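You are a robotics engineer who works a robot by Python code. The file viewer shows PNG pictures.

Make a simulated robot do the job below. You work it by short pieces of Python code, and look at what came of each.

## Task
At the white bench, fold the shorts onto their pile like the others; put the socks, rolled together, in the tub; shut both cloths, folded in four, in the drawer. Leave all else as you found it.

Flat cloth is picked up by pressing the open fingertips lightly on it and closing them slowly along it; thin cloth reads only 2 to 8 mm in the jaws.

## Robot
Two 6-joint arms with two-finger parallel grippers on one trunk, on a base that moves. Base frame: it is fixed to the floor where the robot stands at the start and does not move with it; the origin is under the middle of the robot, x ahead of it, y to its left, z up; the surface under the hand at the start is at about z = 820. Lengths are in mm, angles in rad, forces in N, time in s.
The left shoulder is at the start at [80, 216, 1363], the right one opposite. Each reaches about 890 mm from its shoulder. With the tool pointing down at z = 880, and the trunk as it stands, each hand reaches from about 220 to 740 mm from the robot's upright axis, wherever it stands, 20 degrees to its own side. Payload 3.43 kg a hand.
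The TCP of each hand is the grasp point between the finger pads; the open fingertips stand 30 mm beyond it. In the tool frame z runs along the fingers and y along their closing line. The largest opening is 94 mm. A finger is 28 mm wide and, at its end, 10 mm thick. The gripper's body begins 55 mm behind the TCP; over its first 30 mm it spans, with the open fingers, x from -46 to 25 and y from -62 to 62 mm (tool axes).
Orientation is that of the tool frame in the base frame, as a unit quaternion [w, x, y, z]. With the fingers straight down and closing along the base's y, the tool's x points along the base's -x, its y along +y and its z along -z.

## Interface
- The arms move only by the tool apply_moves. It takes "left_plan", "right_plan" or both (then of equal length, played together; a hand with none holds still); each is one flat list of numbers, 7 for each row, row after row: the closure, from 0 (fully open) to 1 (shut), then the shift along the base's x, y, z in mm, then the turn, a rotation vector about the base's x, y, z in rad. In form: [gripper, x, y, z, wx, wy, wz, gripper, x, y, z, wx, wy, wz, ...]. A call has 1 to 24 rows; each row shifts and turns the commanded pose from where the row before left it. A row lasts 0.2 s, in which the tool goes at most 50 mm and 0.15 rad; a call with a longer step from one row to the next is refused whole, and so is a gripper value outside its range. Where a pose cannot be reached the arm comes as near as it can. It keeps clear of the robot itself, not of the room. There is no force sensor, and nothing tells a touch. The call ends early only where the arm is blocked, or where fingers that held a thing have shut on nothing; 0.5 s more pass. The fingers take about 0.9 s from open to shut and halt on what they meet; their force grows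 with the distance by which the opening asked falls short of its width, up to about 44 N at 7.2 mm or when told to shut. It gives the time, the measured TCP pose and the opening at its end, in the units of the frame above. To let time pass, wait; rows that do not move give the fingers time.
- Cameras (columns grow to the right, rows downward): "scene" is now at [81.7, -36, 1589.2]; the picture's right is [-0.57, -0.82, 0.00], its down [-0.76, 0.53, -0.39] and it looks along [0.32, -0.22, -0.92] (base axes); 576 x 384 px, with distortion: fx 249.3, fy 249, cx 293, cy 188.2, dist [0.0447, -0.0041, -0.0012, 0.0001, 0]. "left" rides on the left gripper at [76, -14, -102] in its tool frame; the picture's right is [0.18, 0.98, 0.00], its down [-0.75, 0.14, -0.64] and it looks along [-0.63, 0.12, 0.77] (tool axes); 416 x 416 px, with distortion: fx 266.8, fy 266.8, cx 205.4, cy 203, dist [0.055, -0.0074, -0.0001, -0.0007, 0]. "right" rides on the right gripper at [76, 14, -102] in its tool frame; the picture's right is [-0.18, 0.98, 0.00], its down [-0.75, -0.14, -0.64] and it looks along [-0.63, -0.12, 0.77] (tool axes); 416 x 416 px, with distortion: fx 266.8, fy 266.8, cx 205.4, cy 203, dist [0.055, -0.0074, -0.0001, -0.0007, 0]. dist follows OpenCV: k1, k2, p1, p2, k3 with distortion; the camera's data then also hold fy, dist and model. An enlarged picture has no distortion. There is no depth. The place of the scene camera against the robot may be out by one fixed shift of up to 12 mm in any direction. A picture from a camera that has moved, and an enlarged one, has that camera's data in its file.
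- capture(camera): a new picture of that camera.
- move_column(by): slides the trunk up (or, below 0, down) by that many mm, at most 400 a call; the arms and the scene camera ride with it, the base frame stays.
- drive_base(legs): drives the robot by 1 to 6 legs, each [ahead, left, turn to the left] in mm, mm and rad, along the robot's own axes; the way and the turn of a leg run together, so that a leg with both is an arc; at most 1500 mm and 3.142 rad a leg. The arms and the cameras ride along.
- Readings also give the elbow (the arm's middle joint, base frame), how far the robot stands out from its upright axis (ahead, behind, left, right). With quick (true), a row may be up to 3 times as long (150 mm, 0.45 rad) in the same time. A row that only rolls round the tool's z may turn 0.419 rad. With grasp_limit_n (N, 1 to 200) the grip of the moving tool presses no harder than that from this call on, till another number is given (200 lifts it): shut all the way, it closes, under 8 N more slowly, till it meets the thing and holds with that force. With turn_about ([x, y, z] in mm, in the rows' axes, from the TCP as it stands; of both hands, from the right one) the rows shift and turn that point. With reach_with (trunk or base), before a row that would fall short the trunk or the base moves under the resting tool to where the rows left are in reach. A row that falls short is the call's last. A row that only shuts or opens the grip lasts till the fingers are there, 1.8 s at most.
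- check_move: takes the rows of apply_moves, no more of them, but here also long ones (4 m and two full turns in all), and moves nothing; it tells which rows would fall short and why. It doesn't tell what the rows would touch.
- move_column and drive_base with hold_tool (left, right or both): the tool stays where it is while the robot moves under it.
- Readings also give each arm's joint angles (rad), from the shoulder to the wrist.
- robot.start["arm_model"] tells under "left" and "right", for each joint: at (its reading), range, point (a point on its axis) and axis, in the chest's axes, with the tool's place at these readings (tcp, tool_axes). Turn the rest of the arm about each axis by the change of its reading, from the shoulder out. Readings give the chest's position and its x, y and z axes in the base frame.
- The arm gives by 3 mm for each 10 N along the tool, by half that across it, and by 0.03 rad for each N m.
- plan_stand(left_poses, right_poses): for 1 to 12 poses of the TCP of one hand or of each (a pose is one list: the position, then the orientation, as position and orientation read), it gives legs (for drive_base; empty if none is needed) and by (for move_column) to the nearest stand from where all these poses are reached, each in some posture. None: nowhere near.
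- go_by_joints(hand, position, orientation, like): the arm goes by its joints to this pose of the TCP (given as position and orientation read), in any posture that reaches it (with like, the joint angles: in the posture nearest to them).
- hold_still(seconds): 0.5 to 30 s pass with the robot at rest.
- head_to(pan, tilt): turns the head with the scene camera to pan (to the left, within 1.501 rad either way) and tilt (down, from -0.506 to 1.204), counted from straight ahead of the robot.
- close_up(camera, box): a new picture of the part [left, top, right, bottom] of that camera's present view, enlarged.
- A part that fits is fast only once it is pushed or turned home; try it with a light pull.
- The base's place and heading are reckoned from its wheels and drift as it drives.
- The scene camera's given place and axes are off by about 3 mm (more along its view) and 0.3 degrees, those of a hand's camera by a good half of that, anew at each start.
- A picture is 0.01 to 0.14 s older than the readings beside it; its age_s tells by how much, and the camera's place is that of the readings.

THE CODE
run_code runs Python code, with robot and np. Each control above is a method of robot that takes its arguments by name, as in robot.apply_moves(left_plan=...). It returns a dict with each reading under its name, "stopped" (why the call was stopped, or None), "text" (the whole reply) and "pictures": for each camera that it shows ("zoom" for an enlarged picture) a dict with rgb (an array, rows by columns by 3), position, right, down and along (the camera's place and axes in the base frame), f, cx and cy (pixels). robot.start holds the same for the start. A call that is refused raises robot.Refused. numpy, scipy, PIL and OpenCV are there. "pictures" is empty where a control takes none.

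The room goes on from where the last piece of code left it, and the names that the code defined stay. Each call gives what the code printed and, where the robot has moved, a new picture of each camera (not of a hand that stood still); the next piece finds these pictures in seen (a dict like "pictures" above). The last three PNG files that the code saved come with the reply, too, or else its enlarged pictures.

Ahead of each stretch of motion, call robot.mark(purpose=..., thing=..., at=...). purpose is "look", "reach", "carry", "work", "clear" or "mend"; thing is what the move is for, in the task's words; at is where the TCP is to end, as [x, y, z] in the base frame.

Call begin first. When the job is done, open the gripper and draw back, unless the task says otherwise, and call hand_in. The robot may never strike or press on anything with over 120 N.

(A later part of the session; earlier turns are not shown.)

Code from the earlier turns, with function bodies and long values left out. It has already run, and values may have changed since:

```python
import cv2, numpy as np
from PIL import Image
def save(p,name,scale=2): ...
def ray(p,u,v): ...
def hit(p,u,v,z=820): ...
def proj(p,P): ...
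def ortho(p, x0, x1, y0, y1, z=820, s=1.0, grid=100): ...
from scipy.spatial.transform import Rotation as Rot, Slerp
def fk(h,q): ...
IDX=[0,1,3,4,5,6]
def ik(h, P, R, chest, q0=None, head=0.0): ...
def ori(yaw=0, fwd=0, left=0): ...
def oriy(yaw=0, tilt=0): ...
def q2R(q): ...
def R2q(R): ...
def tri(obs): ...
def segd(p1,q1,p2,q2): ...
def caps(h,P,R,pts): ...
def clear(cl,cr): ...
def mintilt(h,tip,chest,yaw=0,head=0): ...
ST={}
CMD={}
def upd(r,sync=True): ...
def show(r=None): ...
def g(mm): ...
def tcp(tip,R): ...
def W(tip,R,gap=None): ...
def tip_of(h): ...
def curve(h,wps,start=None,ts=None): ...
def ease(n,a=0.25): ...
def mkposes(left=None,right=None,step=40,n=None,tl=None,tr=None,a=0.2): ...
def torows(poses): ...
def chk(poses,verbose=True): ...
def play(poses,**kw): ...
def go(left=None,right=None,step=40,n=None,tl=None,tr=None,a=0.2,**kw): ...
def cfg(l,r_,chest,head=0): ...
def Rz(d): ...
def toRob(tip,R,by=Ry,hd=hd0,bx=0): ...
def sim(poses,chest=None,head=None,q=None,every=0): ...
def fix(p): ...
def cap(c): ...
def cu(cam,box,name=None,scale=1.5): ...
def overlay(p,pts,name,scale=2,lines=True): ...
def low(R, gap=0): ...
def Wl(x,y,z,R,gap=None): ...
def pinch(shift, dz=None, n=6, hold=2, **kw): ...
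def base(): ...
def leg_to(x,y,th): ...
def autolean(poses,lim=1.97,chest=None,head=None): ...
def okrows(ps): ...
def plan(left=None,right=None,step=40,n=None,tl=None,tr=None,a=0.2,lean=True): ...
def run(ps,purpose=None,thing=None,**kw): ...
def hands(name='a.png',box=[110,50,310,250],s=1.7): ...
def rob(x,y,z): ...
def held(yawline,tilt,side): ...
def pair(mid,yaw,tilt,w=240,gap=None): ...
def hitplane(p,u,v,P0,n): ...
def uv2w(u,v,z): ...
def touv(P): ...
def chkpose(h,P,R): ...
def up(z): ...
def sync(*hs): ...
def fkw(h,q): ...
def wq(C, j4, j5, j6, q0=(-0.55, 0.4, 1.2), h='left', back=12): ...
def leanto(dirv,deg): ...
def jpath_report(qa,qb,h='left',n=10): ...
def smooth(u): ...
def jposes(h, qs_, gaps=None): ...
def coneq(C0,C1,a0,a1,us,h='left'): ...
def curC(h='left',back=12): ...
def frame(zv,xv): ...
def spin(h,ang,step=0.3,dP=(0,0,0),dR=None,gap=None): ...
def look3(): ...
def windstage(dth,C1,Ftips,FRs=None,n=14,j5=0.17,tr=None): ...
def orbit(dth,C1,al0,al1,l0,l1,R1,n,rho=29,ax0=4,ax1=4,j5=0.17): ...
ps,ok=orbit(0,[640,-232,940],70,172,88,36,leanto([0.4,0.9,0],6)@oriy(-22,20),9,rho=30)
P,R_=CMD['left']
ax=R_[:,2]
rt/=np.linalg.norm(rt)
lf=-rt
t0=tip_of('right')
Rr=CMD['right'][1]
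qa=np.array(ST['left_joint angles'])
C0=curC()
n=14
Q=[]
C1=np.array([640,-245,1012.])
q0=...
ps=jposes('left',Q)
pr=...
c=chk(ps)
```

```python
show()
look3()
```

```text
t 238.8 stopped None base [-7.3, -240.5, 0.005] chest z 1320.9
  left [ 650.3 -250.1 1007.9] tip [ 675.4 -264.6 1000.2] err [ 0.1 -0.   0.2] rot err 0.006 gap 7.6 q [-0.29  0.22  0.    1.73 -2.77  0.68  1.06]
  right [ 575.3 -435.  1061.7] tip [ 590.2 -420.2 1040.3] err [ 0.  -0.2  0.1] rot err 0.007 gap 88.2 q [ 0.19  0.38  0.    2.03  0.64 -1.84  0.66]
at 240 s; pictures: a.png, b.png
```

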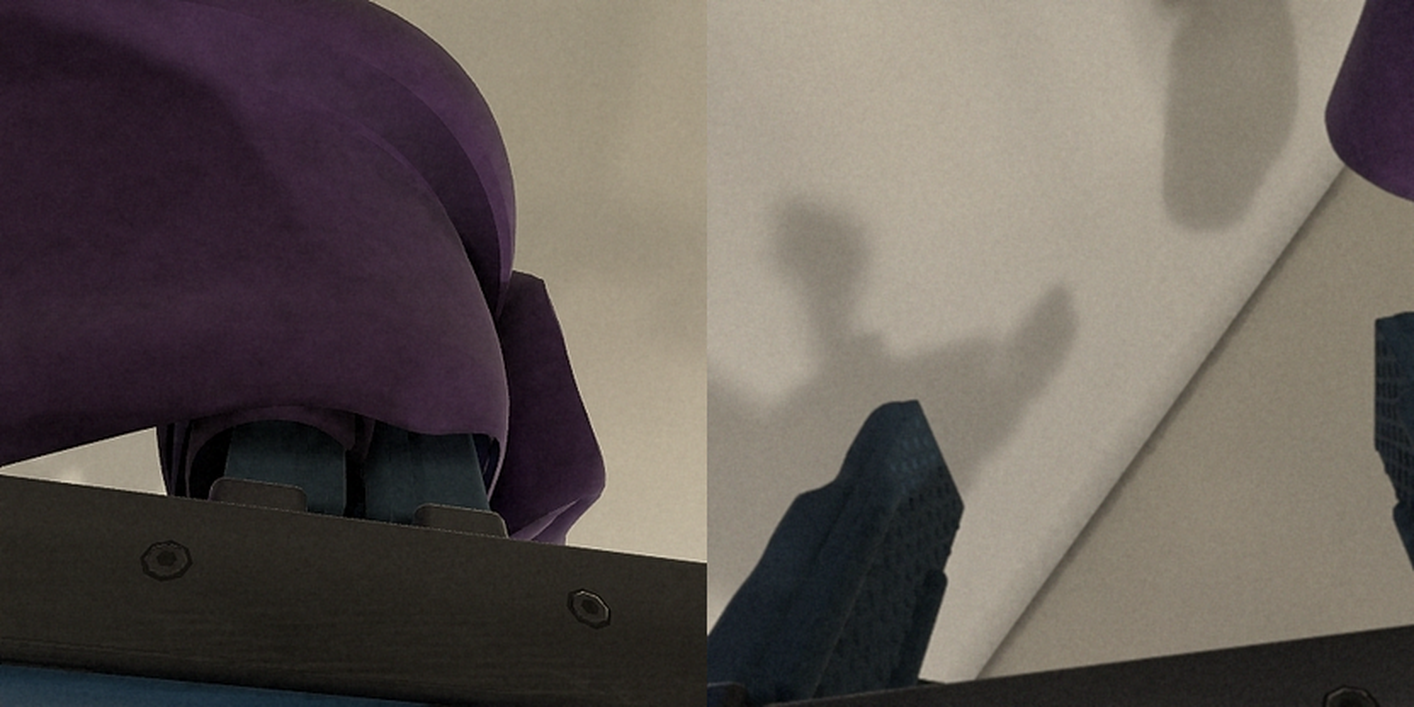

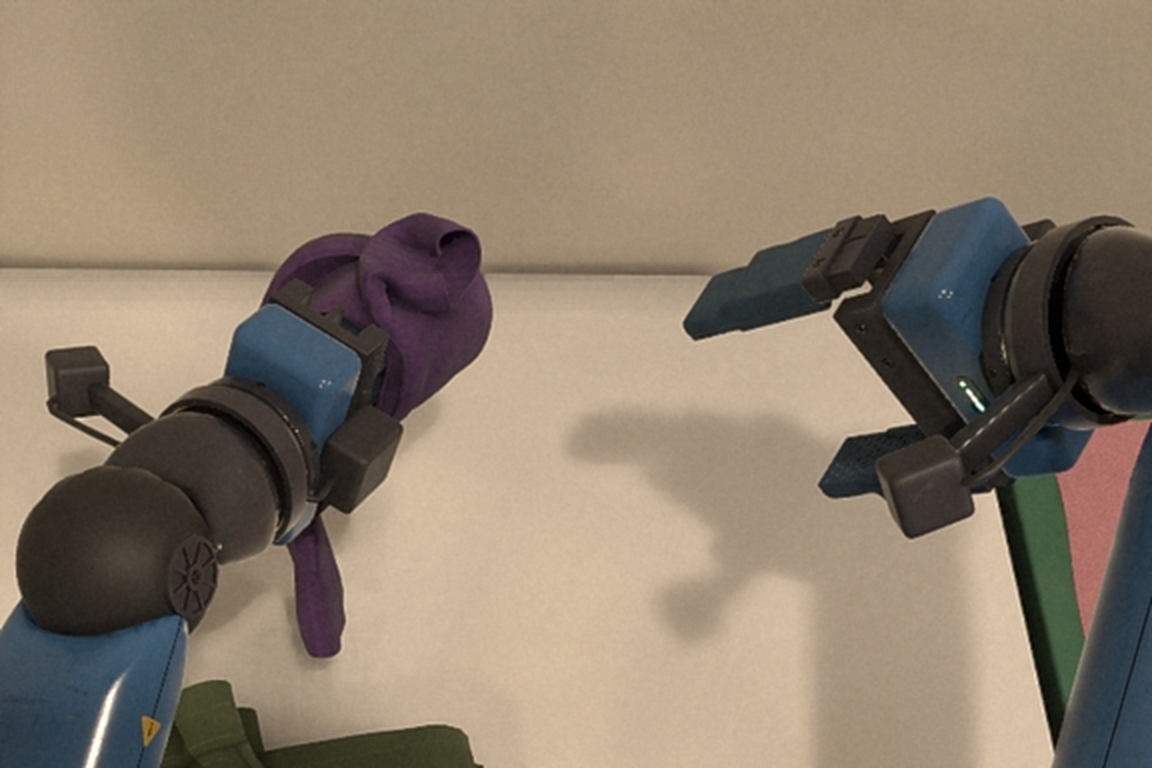

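```python
print(robot.start['arm_model']['left'])
p=cap('right'); save(p,'a.png',2)
p=cap('left'); save(p,'b.png',2)
p=cap('scene'); save(p,'c.png',2)
```

```text
{'at': [-0.51086, 0.49148, 0.0, 1.50849, 0.0, -1.99893, 0.51103], 'range': [[-1.8675, 1.8675], [-1.15192, 2.16421], [0.0, 0.0], [0.03491, 2.56563], [-2.86234, 2.86234], [-2.00713, 2.00713], [-3.00197, 3.00197]], 'point': [[79.7, 215.8, 102.1], [79.7, 215.8, 0.2], [124.5, 190.7, -95.6], [257.5, 116.1, -301.8], [351.5, 63.4, -293.2], [522.7, -32.6, -203.2], [522.8, -32.6, -273.2]], 'axis': [[-0.0002, 0.0001, 1.0], [-0.489, -0.8723, 0.0], [0.0, 0.0, 0.0], [-0.489, -0.8723, 0.0], [-0.7931, 0.4446, -0.4164], [-0.489, -0.8723, -0.0001], [-0.0011, 0.0005, 1.0]], 'slides': [False, False, False, False, False, False, False], 'tcp': [523.0, -32.7, -408.2], 'tool_axes': [[-1.0, -0.0002, -0.0011], [-0.0002, 1.0, -0.0005], [0.0011, -0.0005, -1.0]]}
at 240 s; pictures: a.png, b.png, c.png
```

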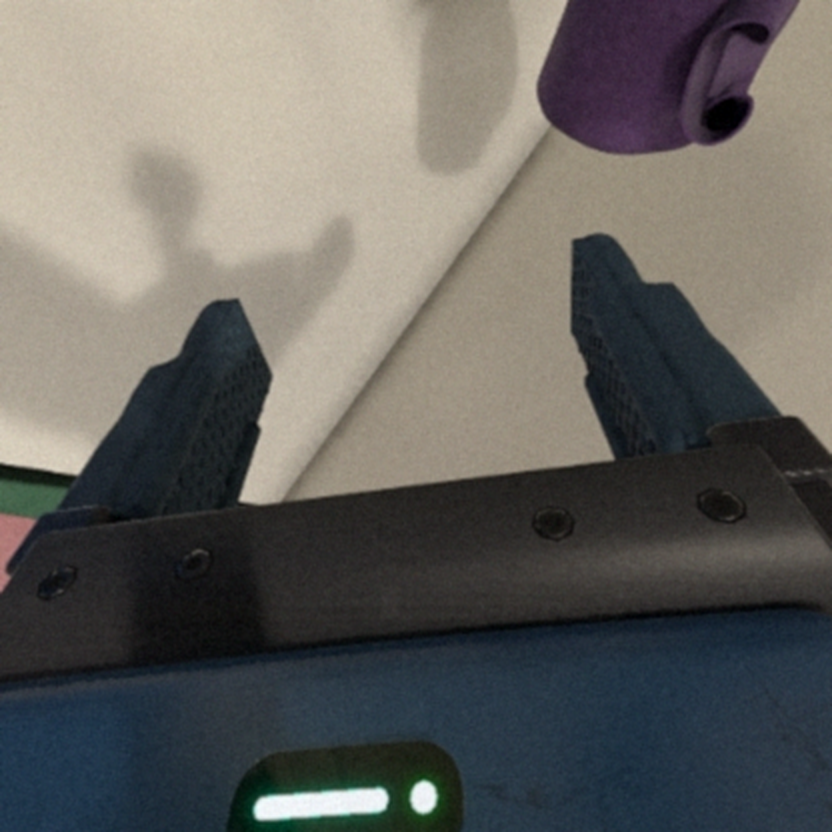

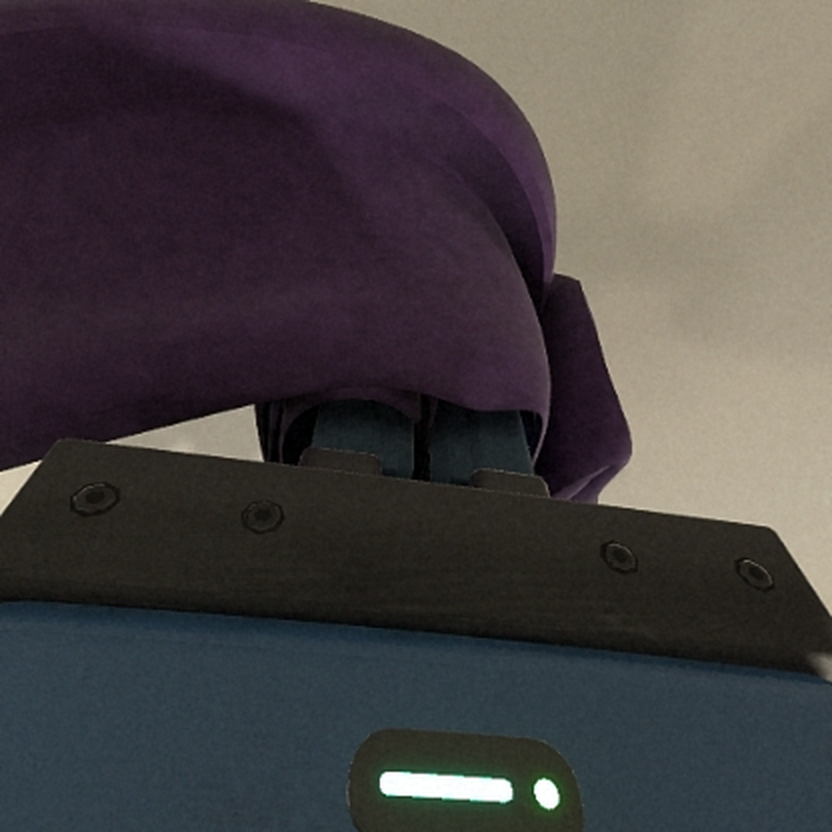

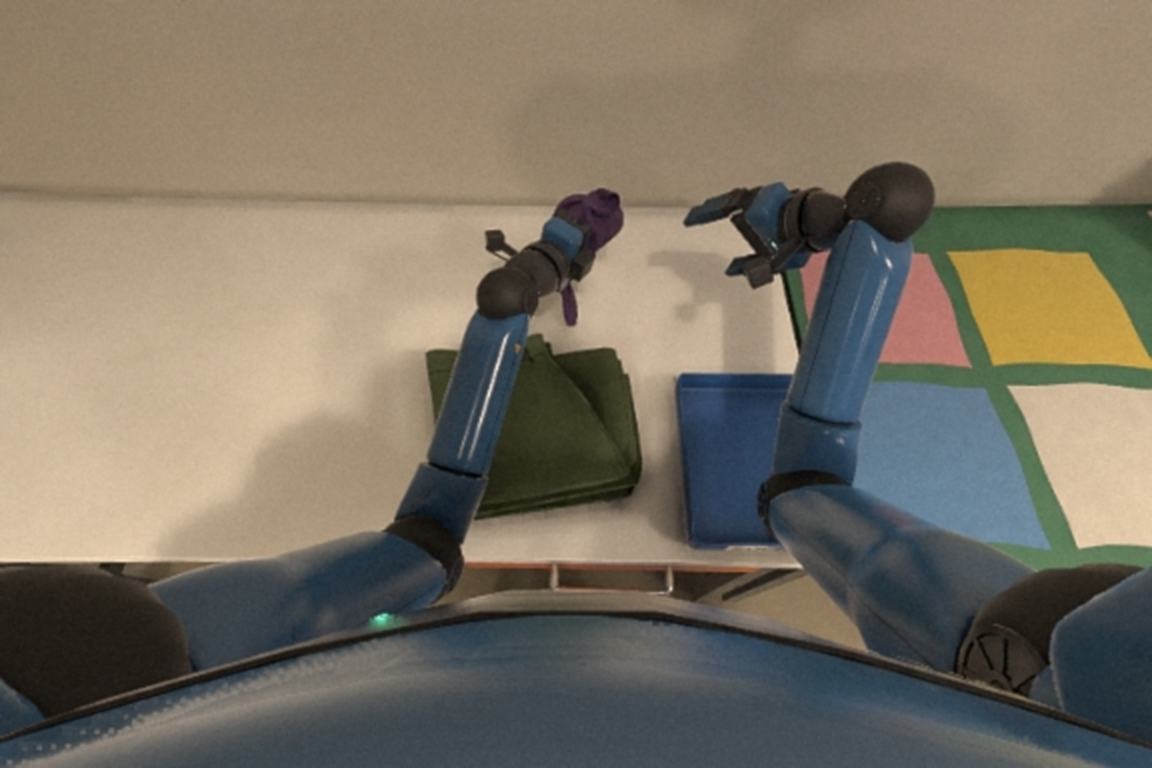

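```python
sync()
z=CMD['left'][1][:,2]; ax=np.cross([0,0,1.],z); ax/=np.linalg.norm(ax)
print((Rot.from_rotvec(ax*0.1).as_matrix()@z))
ps=spin('left',2.1,step=0.14/1,dR=ax*0.10) if False else spin('left',2.1,step=0.3)
q=sim(ps,every=3)
c=chk(ps)
```

```text
[ 0.81049615 -0.46836518 -0.35175281]
0 [0.0, 0.0] 132 [-0.29  0.23  1.73 -2.77  0.68  0.95] [ 0.19  0.38  2.03  0.64 -1.84  0.66]
3 [0.0, 0.0] 116 [-0.29  0.23  1.73 -2.77  0.68  0.14] [ 0.19  0.38  2.03  0.64 -1.84  0.66]
6 [0.0, 0.0] 130 [-0.29  0.22  1.73 -2.77  0.68 -0.68] [ 0.19  0.38  2.03  0.64 -1.84  0.66]
8 [0.0, 0.0] 144 [-0.29  0.22  1.73 -2.77  0.68 -1.04] [ 0.19  0.38  2.03  0.64 -1.84  0.66]
rows 9 worst ik err 0 min clearance 116 lowest elbow 976
check: 9 rows; every row is in reach
at 240 s; pictures: scene
```

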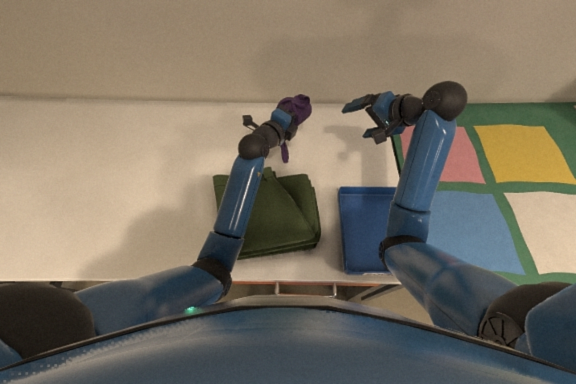

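```python
ps=spin('left',2.1,step=0.26,dR=ax*0.09)
run(ps,'work','socks: roll them together',quick=True)
look3()
```

```text
rows 10 worst ik err 0 min clearance 115 lowest elbow 976
check: 10 rows; every row is in reach
t 242.4 stopped None base [-7.3, -240.5, 0.005] chest z 1320.9
  left [ 650.4 -250.4 1007.6] tip [ 674.8 -264.5  997.3] err [ 0.1 -0.3 -0.3] rot err 0.001 gap 7.6 q [-0.3   0.25  0.    1.75 -2.84  0.81 -0.98]
  right [ 575.5 -434.7 1061.5] tip [ 590.3 -419.9 1040. ] err [ 0.2  0.3 -0.2] rot err 0.001 gap 88.2 q [ 0.18  0.38  0.    2.03  0.64 -1.84  0.66]
at 243 s; pictures: scene, left, a.png, b.png
```

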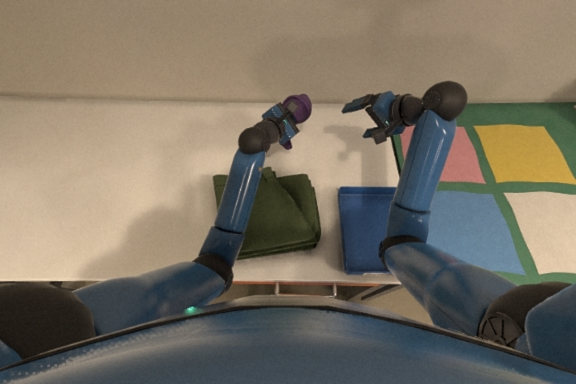

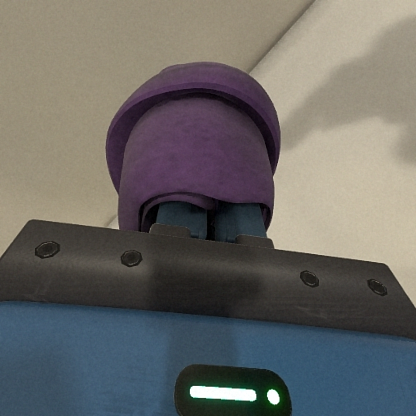

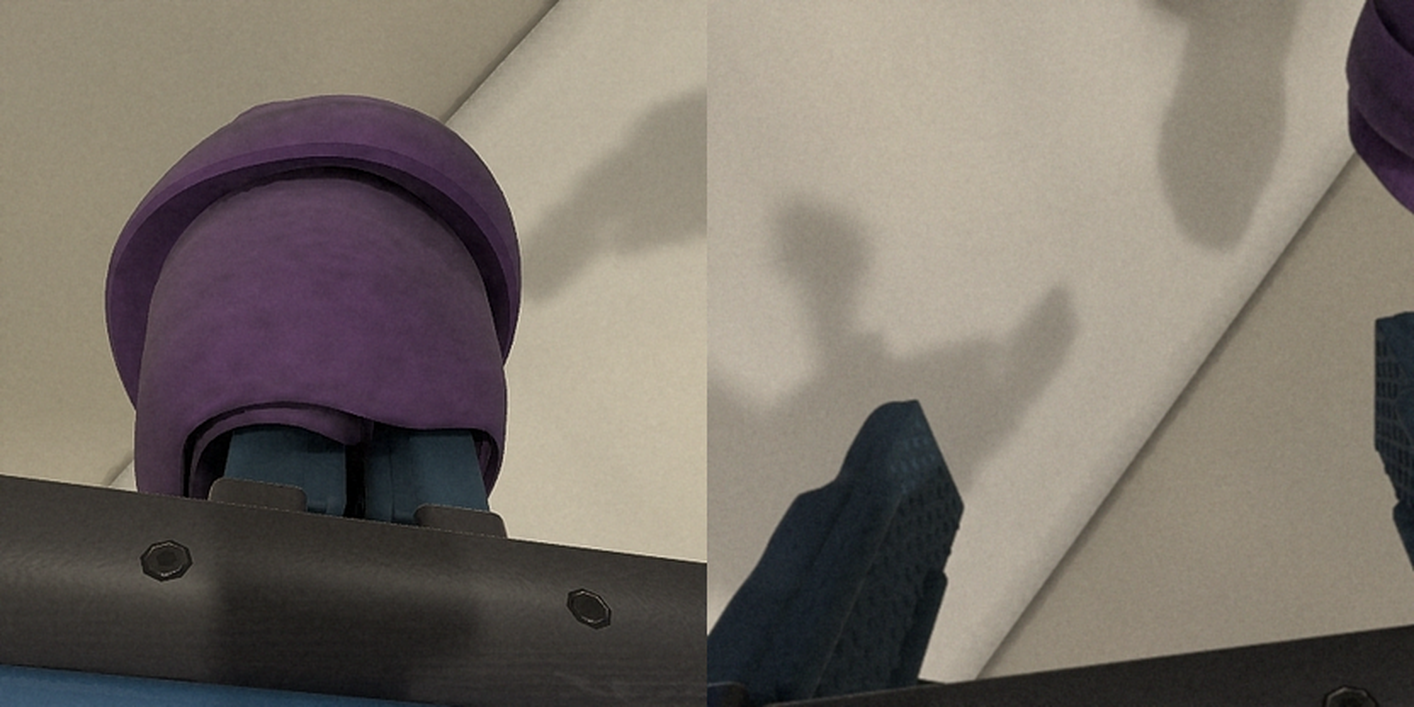

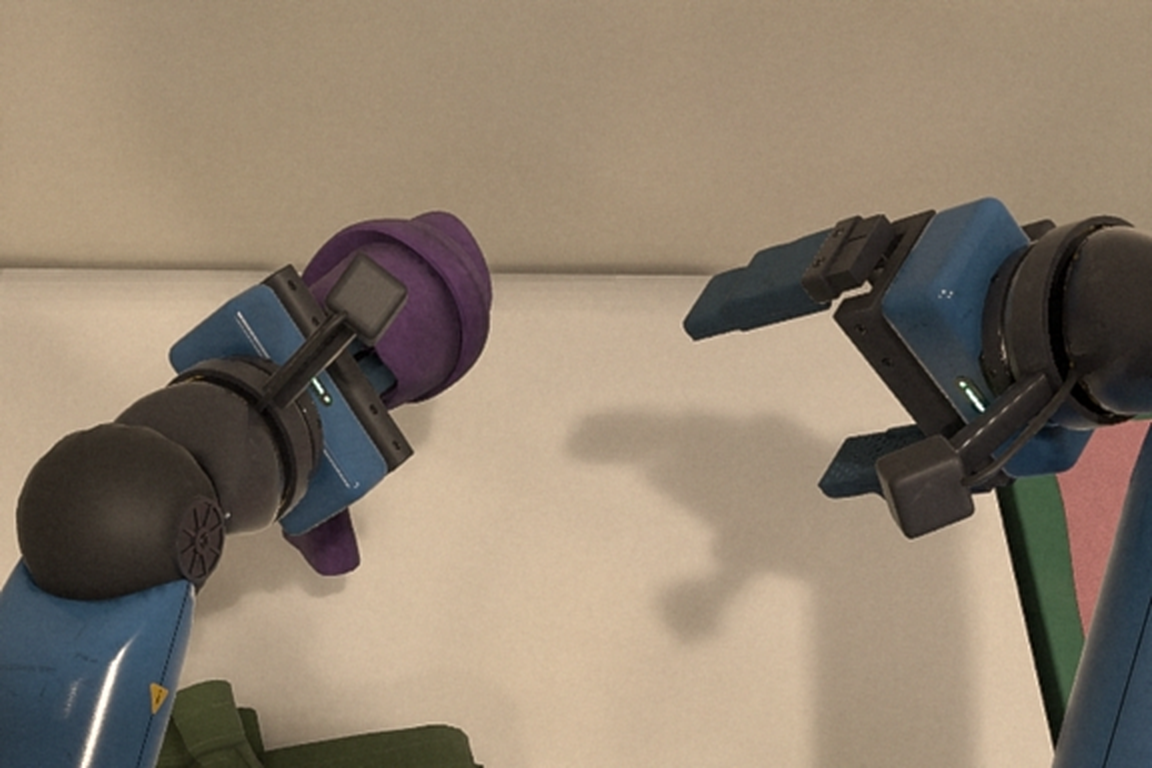

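```python
ps=spin('left',1.93,step=0.28)
run(ps,'work','socks: roll them together')
look3()
```

```text
rows 9 worst ik err 0 min clearance 119 lowest elbow 979
check: 9 rows; every row is in reach
t 248.0 stopped None base [-7.3, -240.5, 0.005] chest z 1320.9
  left [ 650.6 -250.  1007. ] tip [ 674.9 -264.2  996.7] err [ 0.3  0.1 -0.9] rot err 0.005 gap 7.8 q [-0.29  0.25  0.    1.74 -2.83  0.81 -2.92]
  right [ 575.6 -434.7 1061.5] tip [ 590.4 -419.9 1040. ] err [ 0.3  0.3 -0.2] rot err 0.001 gap 88.2 q [ 0.18  0.38  0.    2.03  0.64 -1.84  0.66]
at 248 s; pictures: scene, left, a.png, b.png
```

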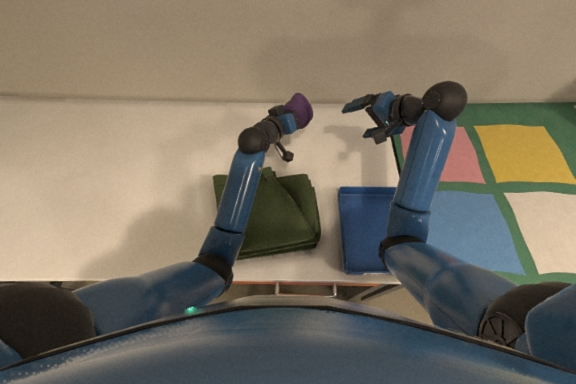

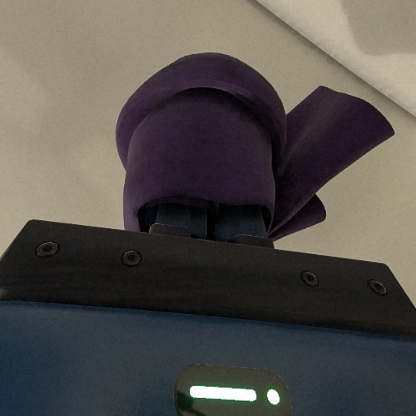

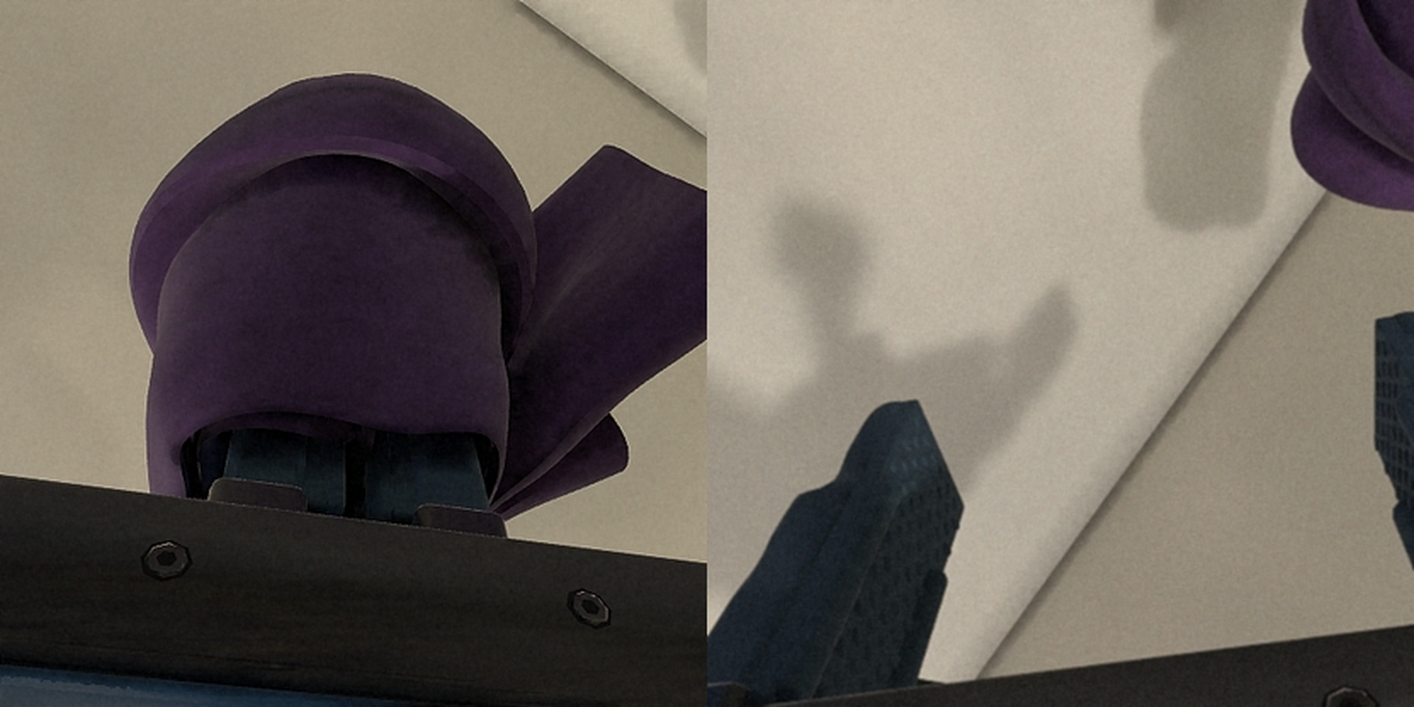

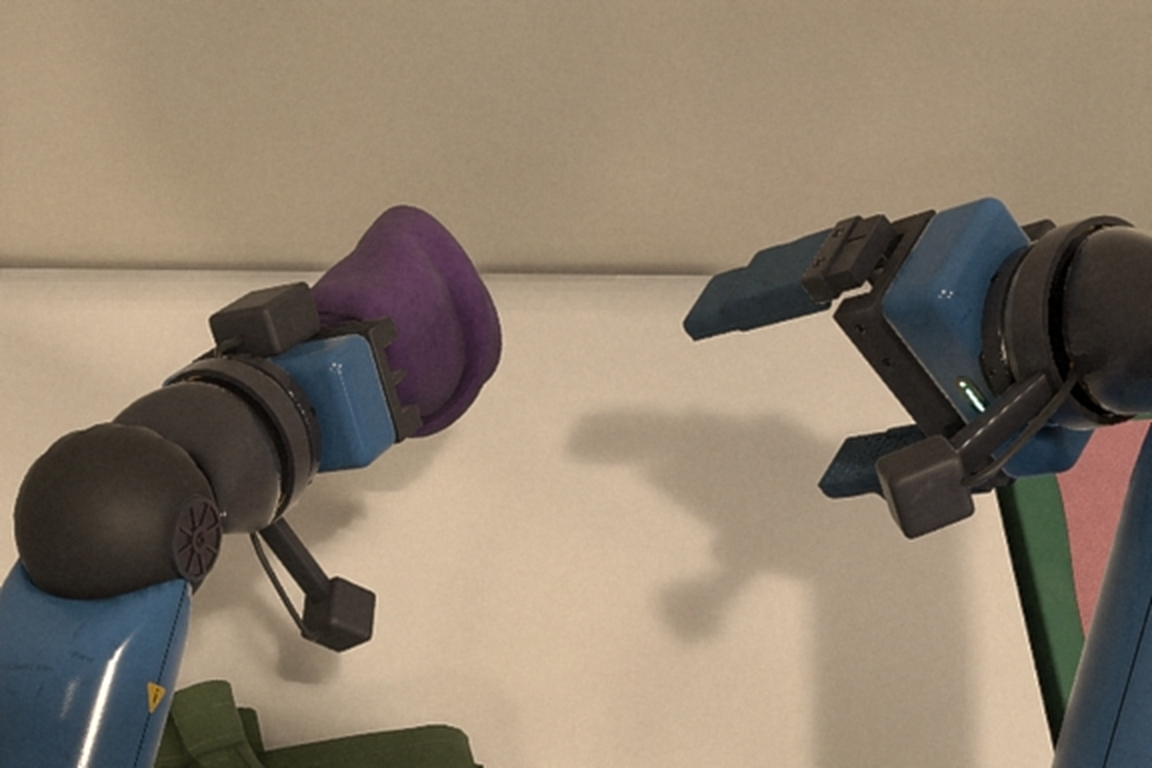

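```python
sync()
P,R=CMD['left']; print(P,R.round(2))
def ring(z,r,c=(0,0),n=36): return np.array([P+R@[c[0]+r*np.cos(t),c[1]+r*np.sin(t),z] for t in np.linspace(0,2*np.pi,n)])
def drawl(p,curves,scale=2):
    im=np.array(Image.fromarray(p['rgb']).resize((int(p['rgb'].shape[1]*scale),int(p['rgb'].shape[0]*scale)),Image.LANCZOS))
    cols=[(255,0,0),(0,255,0),(0,128,255),(255,255,0),(255,0,255),(0,255,255)]
    for i,c in enumerate(curves):
        uv=((proj(p,np.array(c,float))+0.5)*scale).astype(np.int32)
        if len(uv)==1: cv2.circle(im,tuple(int(t) for t in uv[0]),3,cols[i%6],-1)
        else: cv2.polylines(im,[uv],False,cols[i%6],1,cv2.LINE_AA)
    return im
curves=[ring(-35,25),ring(0,35),ring(30,35),ring(60,35)]
pl=cu('left',[60,20,400,360]); pr=cu('right',[216,0,416,200]); psn=cu('scene',[260,80,350,140])
save(drawl(pl,curves),'a.png',1); save(drawl(pr,curves),'b.png',1); save(drawl(psn,curves),'c.png',1)
```

```text
[ 650.6 -250.  1007. ] [[-0.51  0.29  0.81]
 [-0.28  0.83 -0.47]
 [-0.81 -0.47 -0.34]]
at 248 s; pictures: a.png, b.png, c.png
```

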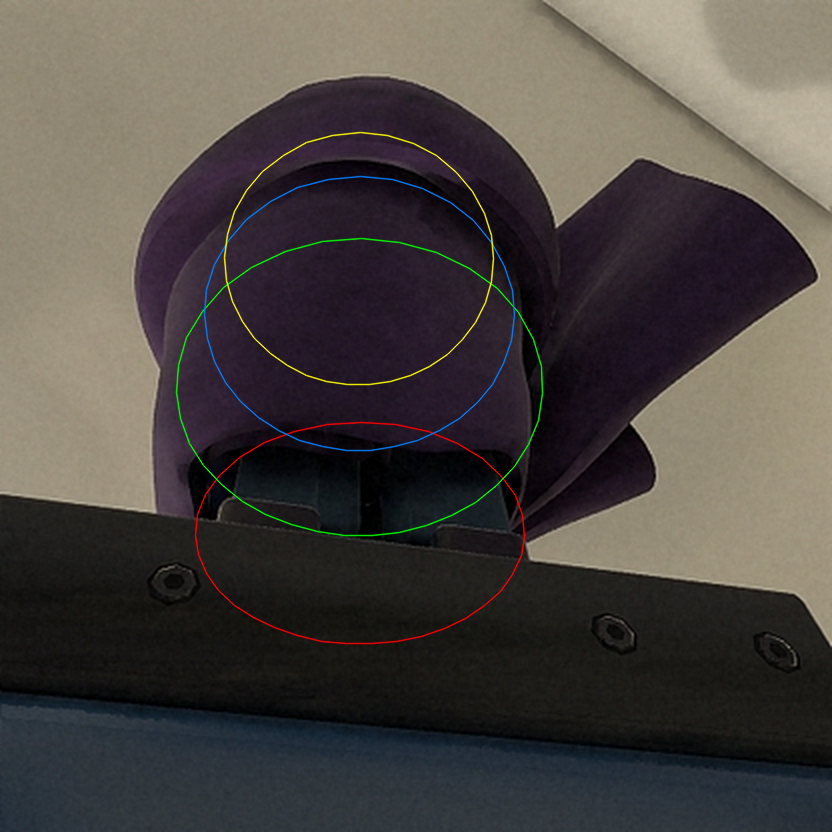

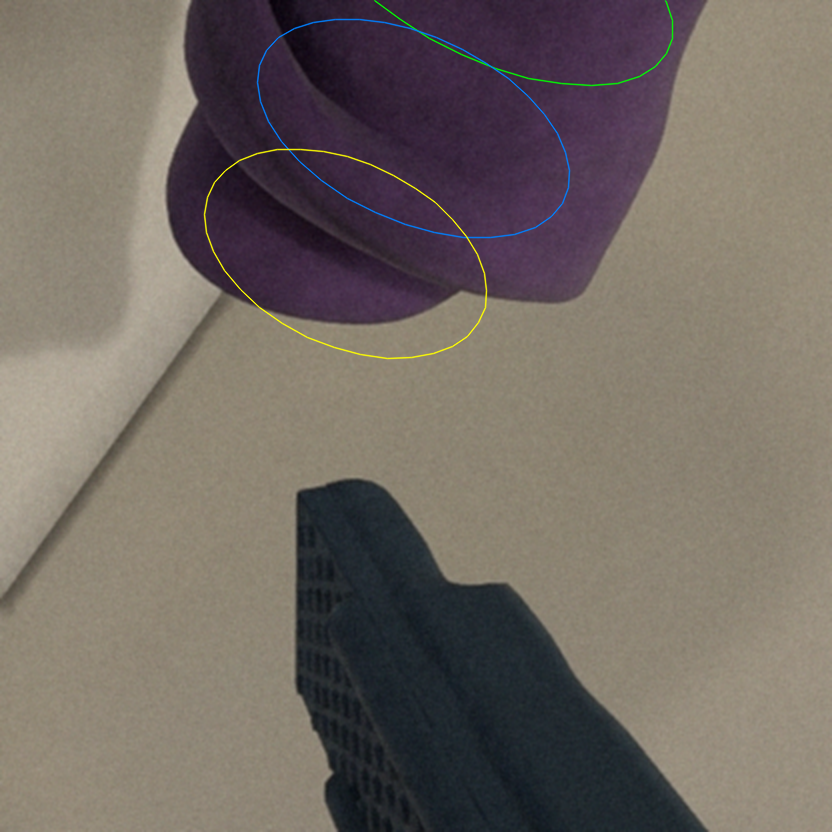

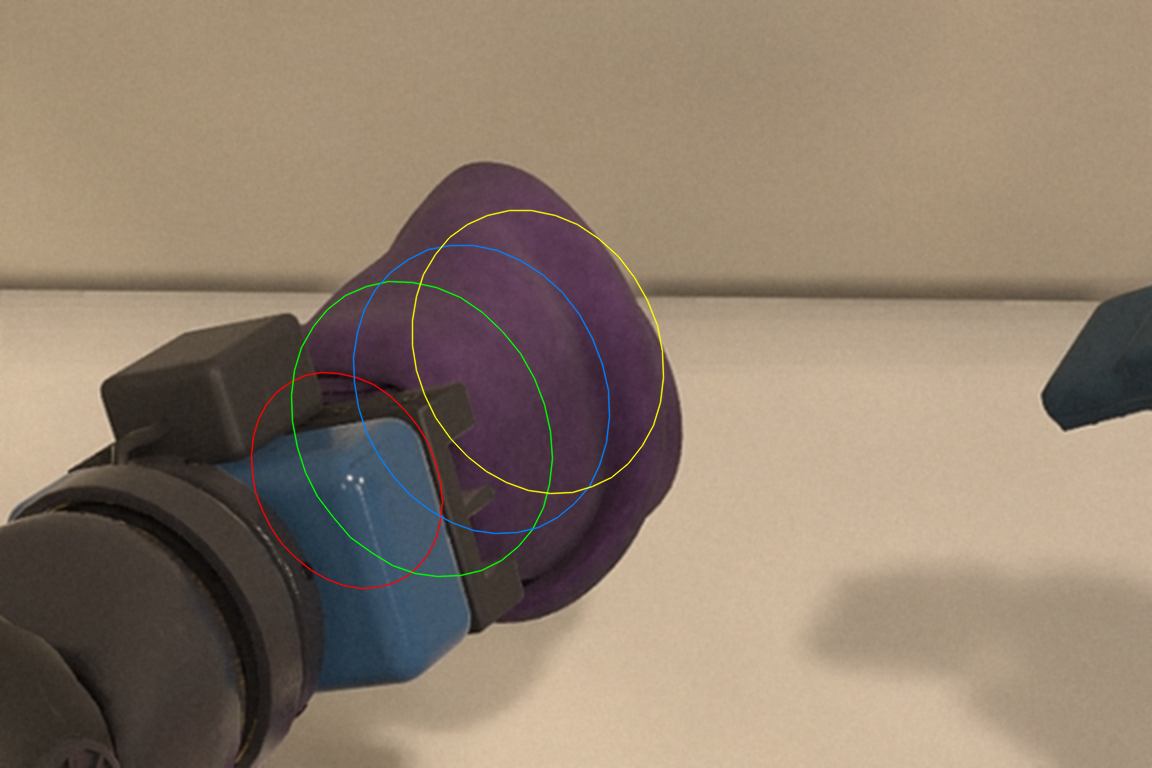

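```python
from scipy.spatial import cKDTree
def boxpts(x0,x1,y0,y1,z0,z1,d=7):
    X,Y,Z=np.meshgrid(*[np.linspace(a,b,max(2,int(abs(b-a)/d)+2)) for a,b in((x0,x1),(y0,y1),(z0,z1))]); p=np.stack([X.ravel(),Y.ravel(),Z.ravel()],1)
    m=(np.isclose(p[:,0],x0)|np.isclose(p[:,0],x1)|np.isclose(p[:,1],y0)|np.isclose(p[:,1],y1)|np.isclose(p[:,2],z0)|np.isclose(p[:,2],z1)); return p[m]
def gpts(h,gap,fingers=True):
    s=-14 if h=='left' else 14; o=[]
    if fingers:
        for sg in(1,-1):
            o.append(boxpts(-14,14,sg*gap/2,sg*(gap/2+10),5,30)); o.append(boxpts(-14,14,sg*gap/2,sg*(gap/2+17),-55,5))
    o.append(boxpts(-25,25,-62,62,-110,-55)); o.append(boxpts(-55,-25,-22,22,-115,-70))
    o.append(boxpts(-42,42,-42,42,-205,-110)); o.append(boxpts(62,104,s-20,s+20,-130,-92)); o.append(boxpts(30,70,-8,8,-140,-115))
    return np.concatenate(o)
def gw(h,P,R,gap,fingers=True): return np.array(P)+gpts(h,gap,fingers)@R.T
def gdist(PL,RL,gl,PR,RR,gr): return cKDTree(gw('left',PL,RL,gl)).query(gw('right',PR,RR,gr))[0].min()
chest=ST['chest position']; hd=base()[2]
PL,RL=CMD['left']; qL=np.array(ST['left_joint angles']); qR=np.array(ST['right_joint angles'])
def rightgrip(PL,RL,zc,phi,psi,flip,depth=0,side=0):
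    a=RL[:,2]; l=np.cross([0,0,1.],a); l/=np.linalg.norm(l); u=np.cross(a,l)
    Rr=Rot.from_rotvec(a*np.radians(phi)).as_matrix(); l2=Rr@l; u2=Rr@u
    zR=np.sin(np.radians(psi))*a-np.cos(np.radians(psi))*u2
    yR=l2*(-1 if flip else 1); xR=np.cross(yR,zR)
    return PL+a*zc+zR*depth+l2*side,np.stack([xR,yR,zR],1)
for dz,dp in((0,0),(-60,0),(-60,-10),(-30,-10),(-60,-15)):
    a=RL[:,2]; l=np.cross([0,0,1.],a); l/=np.linalg.norm(l)
    RL2=Rot.from_rotvec(l*np.radians(dp)).as_matrix()@RL; PL2=PL+up(dz)
    q,e,pts=ik('left',PL2,RL2,chest,qL,hd); print('LEFT',dz,dp,round(e,1),q[IDX].round(2),'elbow',pts[3].round())
    for phi in(0,15,30):
        for psi in(0,15,25):
            for flip in(0,):
                PR,RR=rightgrip(PL2,RL2,38,phi,psi,flip)
                q,e,_=ik('right',PR,RR,chest,qR,hd)
                print('   ',phi,psi,flip,'z',RR[:,2].round(2),'err',round(e,1),q[IDX].round(2),'d',round(gdist(PL2,RL2,8,PR,RR,94)))
```

```text
LEFT 0 0 0.0 [-0.29  0.25  1.74 -2.82  0.81 -2.92] elbow [193. -67. 980.]
    0 0 0 z [-0.3   0.17 -0.94] err 12.0 [-0.23  1.28  0.22  0.24 -1.71  0.77] d 28
    0 15 0 z [-0.08  0.05 -1.  ] err 0.0 [-0.28  1.05  0.72  0.07 -1.83  0.83] d 5
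    0 25 0 z [ 0.07 -0.04 -1.  ] err 0.0 [-0.32  0.94  0.95 -0.07 -1.83  0.84] d 2
    15 0 0 z [-0.16  0.39 -0.91] err 0.0 [-0.17  1.04  0.68  0.44 -1.79  0.83] d 27
    15 15 0 z [ 0.06  0.26 -0.97] err 0.0 [-0.23  0.88  1.04  0.24 -1.79  0.91] d 9
    15 25 0 z [ 0.2   0.15 -0.97] err 0.0 [-0.27  0.8   1.2   0.1  -1.76  0.94] d 1
    30 0 0 z [-0.    0.58 -0.81] err 0.0 [-0.12  0.86  0.98  0.63 -1.72  0.88] d 26
    30 15 0 z [ 0.21  0.44 -0.87] err 0.0 [-0.18  0.74  1.25  0.41 -1.67  0.98] d 3
    30 25 0 z [ 0.34  0.33 -0.88] err 0.0 [-0.23  0.67  1.38  0.24 -1.62  1.03] d 2
LEFT -60 0 1.1 [-0.29  0.22  1.6  -2.77  0.65 -3.  ] elbow [180. -64. 975.]
    0 0 0 z [-0.3   0.17 -0.94] err 21.8 [-0.23  1.19  0.22  0.24 -1.59  0.75] d 28
    0 15 0 z [-0.08  0.05 -1.  ] err 0.0 [-0.28  1.06  0.51  0.07 -1.63  0.82] d 5
    0 25 0 z [ 0.07 -0.04 -1.  ] err 0.0 [-0.32  0.91  0.82 -0.06 -1.67  0.85] d 2
    15 0 0 z [-0.16  0.39 -0.91] err 0.0 [-0.17  1.08  0.4   0.43 -1.58  0.73] d 27
    15 15 0 z [ 0.06  0.26 -0.97] err 0.0 [-0.23  0.84  0.93  0.24 -1.64  0.87] d 9
    15 25 0 z [ 0.2   0.15 -0.97] err 0.0 [-0.27  0.75  1.09  0.09 -1.61  0.92] d 1
    30 0 0 z [-0.    0.58 -0.81] err 0.0 [-0.12  0.84  0.83  0.62 -1.58  0.78] d 26
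    30 15 0 z [ 0.21  0.44 -0.87] err 0.0 [-0.18  0.69  1.14  0.41 -1.53  0.92] d 3
    30 25 0 z [ 0.34  0.33 -0.88] err 0.0 [-0.23  0.62  1.27  0.24 -1.47  0.99] d 2
LEFT -60 -10 13.6 [-0.32  0.18  1.57 -2.75  0.41 -3.  ] elbow [167. -63. 971.]
    0 0 0 z [-0.15  0.09 -0.98] err 3.2 [-0.26  1.21  0.22  0.13 -1.54  0.79] d 28
    0 15 0 z [ 0.07 -0.04 -1.  ] err 0.0 [-0.32  0.91  0.82 -0.06 -1.68  0.85] d 5
    0 25 0 z [ 0.22 -0.13 -0.97] err 0.0 [-0.37  0.81  1.   -0.2  -1.65  0.87] d 2
    15 0 0 z [-0.02  0.31 -0.95] err 0.0 [-0.2   0.9   0.81  0.31 -1.66  0.8 ] d 27
    15 15 0 z [ 0.2   0.17 -0.96] err 0.0 [-0.27  0.75  1.11  0.11 -1.61  0.88] d 9
    15 25 0 z [ 0.34  0.07 -0.94] err 0.0 [-0.32  0.68  1.23 -0.04 -1.55  0.92] d 1
    30 0 0 z [ 0.12  0.51 -0.85] err 0.0 [-0.15  0.75  1.04  0.51 -1.57  0.78] d 26
    30 15 0 z [ 0.34  0.36 -0.87] err 0.0 [-0.21  0.62  1.28  0.29 -1.47  0.9 ] d 3
    30 25 0 z [ 0.47  0.25 -0.85] err 0.0 [-0.26  0.56  1.38  0.12 -1.39  0.97] d 2
LEFT -30 -10 9.1 [-0.31  0.19  1.64 -2.74  0.49 -3.  ] elbow [170. -62. 972.]
    0 0 0 z [-0.15  0.09 -0.98] err 0.0 [-0.26  1.17  0.4   0.13 -1.68  0.8 ] d 28
    0 15 0 z [ 0.07 -0.04 -1.  ] err 0.0 [-0.32  0.92  0.89 -0.06 -1.76  0.84] d 5
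    0 25 0 z [ 0.22 -0.13 -0.97] err 0.0 [-0.37  0.83  1.06 -0.2  -1.72  0.85] d 2
    15 0 0 z [-0.02  0.31 -0.95] err 0.0 [-0.2   0.91  0.89  0.32 -1.74  0.83] d 27
    15 15 0 z [ 0.2   0.17 -0.96] err 0.0 [-0.27  0.78  1.16  0.11 -1.69  0.89] d 9
    15 25 0 z [ 0.34  0.07 -0.94] err 0.0 [-0.32  0.7   1.28 -0.04 -1.63  0.92] d 1
    30 0 0 z [ 0.12  0.51 -0.85] err 0.0 [-0.15  0.77  1.11  0.51 -1.64  0.82] d 26
    30 15 0 z [ 0.34  0.36 -0.87] err 0.0 [-0.21  0.65  1.34  0.29 -1.55  0.92] d 3
    30 25 0 z [ 0.47  0.25 -0.85] err 0.0 [-0.26  0.59  1.43  0.12 -1.47  0.98] d 2
LEFT -60 -15 20.2 [-0.34  0.17  1.54 -2.75  0.29 -3.  ] elbow [162. -63. 970.]
    0 0 0 z [-0.08  0.05 -1.  ] err 0.0 [-0.28  1.06  0.53  0.07 -1.66  0.82] d 28
    0 15 0 z [ 0.15 -0.09 -0.99] err 0.0 [-0.34  0.86  0.93 -0.13 -1.68  0.86] d 5
    0 25 0 z [ 0.29 -0.17 -0.94] err 0.0 [-0.39  0.77  1.06 -0.27 -1.62  0.88] d 2
    15 0 0 z [ 0.06  0.27 -0.96] err 0.0 [-0.22  0.85  0.93  0.25 -1.66  0.81] d 27
    15 15 0 z [ 0.28  0.13 -0.95] err 0.0 [-0.29  0.72  1.18  0.04 -1.59  0.88] d 9
    15 25 0 z [ 0.41  0.03 -0.91] err 0.0 [-0.34  0.65  1.28 -0.11 -1.51  0.92] d 1
    30 0 0 z [ 0.19  0.47 -0.86] err 0.0 [-0.16  0.71  1.13  0.45 -1.55  0.78] d 26
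    30 15 0 z [ 0.4   0.32 -0.86] err 0.0 [-0.23  0.59  1.34  0.23 -1.44  0.89] d 3
    30 25 0 z [ 0.53  0.21 -0.82] err 0.0 [-0.28  0.53  1.43  0.06 -1.35  0.96] d 2
at 248 s; pictures: none, as the robot has not moved
```

```python
PR,RR=rightgrip(PL,RL,40,15,0,0)
aL=RL[:,2]
pre=PR-92*RR[:,2]+8*aL
print(PR,pre)
ps=plan(right=[(0.5*(CMD['right'][0]+pre)+np.array([15,-15,22]),Slerp([0,1],Rot.from_matrix([CMD['right'][1],RR]))(0.6).as_matrix(),94),(pre,RR,94)],step=34,lean=False)
sim(ps,every=2); chk(ps)
print([round(gdist(PL,RL,8,p[0],p[1],94)) for p in ps['right']])
rollpts=np.concatenate([ring(z,r) for z,r in((-35,27),(0,38),(30,52),(55,55))])
print([round(cKDTree(rollpts).query(gw('right',p[0],p[1],94))[0].min()) for p in ps['right']])
```

```text
[ 683.01382964 -268.96492608  993.22773705] [ 703.88059799 -308.76137042 1073.90500149]
0 [0.0, 0.0] 119 [-0.29  0.25  1.74 -2.82  0.81 -2.92] [ 0.18  0.41  2.    0.63 -1.87  0.68]
2 [0.0, 0.0] 109 [-0.29  0.25  1.74 -2.82  0.81 -2.92] [ 0.12  0.6   1.79  0.59 -2.    0.76]
3 [0.0, 8.6] 101 [-0.29  0.25  1.74 -2.82  0.81 -2.92] [ 0.08  0.68  1.66  0.57 -2.01  0.79]
4 [0.0, 14.4] 93 [-0.29  0.25  1.74 -2.82  0.81 -2.92] [ 0.04  0.77  1.49  0.55 -2.01  0.81]
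5 [0.0, 15.0] 85 [-0.29  0.25  1.74 -2.82  0.81 -2.92] [ 0.    0.88  1.28  0.52 -2.01  0.82]
6 [0.0, 5.6] 64 [-0.29  0.25  1.74 -2.82  0.81 -2.92] [-0.05  1.01  1.03  0.48 -2.01  0.83]
8 [0.0, 0.0] 39 [-0.29  0.25  1.74 -2.82  0.81 -2.92] [-0.11  1.19  0.62  0.44 -1.9   0.81]
rows 9 worst ik err 15.0 min clearance 39 lowest elbow 980
check: 9 rows; right hand would fall short: row 4, 5, 6 (row 4: joint 5 at its end (1 is at the shoulder); short by 18.0 mm and 0.087 rad; another posture of the arm reaches the last pose; with reach_with the robot looks for a place from which the rows are in reach)
[100, 100, 96, 92, 90, 79, 66, 62, 63]
[105, 97, 86, 74, 61, 48, 32, 24, 23]
at 248 s; pictures: scene
```

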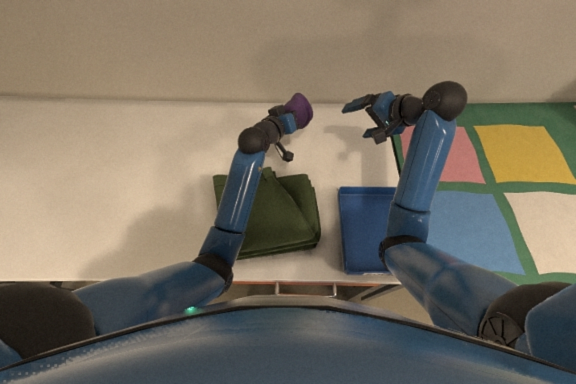

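```python
PR,RR=rightgrip(PL,RL,40,18,0,0)
pre=PR-88*RR[:,2]+8*aL
ps=plan(right=[(0.5*(CMD['right'][0]+pre)+np.array([18,-12,6]),Slerp([0,1],Rot.from_matrix([CMD['right'][1],RR]))(0.35).as_matrix(),94),(pre,RR,94)],step=32,lean=False)
sim(ps,every=2)
d1=[round(gdist(PL,RL,8,p[0],p[1],94)) for p in ps['right']]
d2=[round(cKDTree(rollpts).query(gw('right',p[0],p[1],94))[0].min()) for p in ps['right']]
print(d1,d2)
if min(d2)>12:
    run(ps,'reach','socks: the roll')
    pr=cap('right'); save(drawl(pr,curves),'a.png',1)
    cu('scene',[250,60,400,180],'b.png',2)
```

```text
0 [0.0, 0.0] 116 [-0.29  0.25  1.74 -2.82  0.81 -2.92] [ 0.17  0.4   2.    0.63 -1.84  0.67]
2 [0.0, 0.0] 99 [-0.29  0.25  1.74 -2.82  0.81 -2.92] [ 0.09  0.59  1.74  0.57 -1.88  0.73]
4 [0.0, 0.0] 78 [-0.29  0.25  1.74 -2.82  0.81 -2.92] [ 0.02  0.75  1.47  0.53 -1.93  0.79]
6 [0.0, 0.0] 55 [-0.29  0.25  1.74 -2.82  0.81 -2.92] [-0.04  0.92  1.16  0.51 -1.95  0.83]
8 [0.0, 0.0] 37 [-0.29  0.25  1.74 -2.82  0.81 -2.92] [-0.09  1.09  0.81  0.49 -1.93  0.84]
9 [0.0, 0.0] 35 [-0.29  0.25  1.74 -2.82  0.81 -2.92] [-0.09  1.12  0.74  0.49 -1.92  0.84]
rows 10 worst ik err 0 min clearance 35 lowest elbow 980
[97, 91, 90, 80, 72, 64, 60, 59, 60, 60] [100, 81, 62, 50, 40, 32, 26, 23, 21, 20]
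rows 10 worst ik err 0 min clearance 35 lowest elbow 980
check: 10 rows; every row is in reach
t 250.6 stopped None base [-7.3, -240.5, 0.005] chest z 1320.9
  left [ 650.6 -250.2 1007. ] tip [ 675.  -264.4  996.7] err [ 0.  -0.2  0. ] rot err 0.003 gap 7.8 q [-0.29  0.25  0.    1.74 -2.83  0.81 -2.92]
  right [ 700.4 -311.3 1069.4] tip [ 696.4 -298.2 1042.7] err [-0.2 -0.5  0.4] rot err 0.008 gap 94.1 q [-0.09  1.12  0.    0.74  0.5  -1.92  0.84]
at 251 s; pictures: scene, right, a.png, b.png
```

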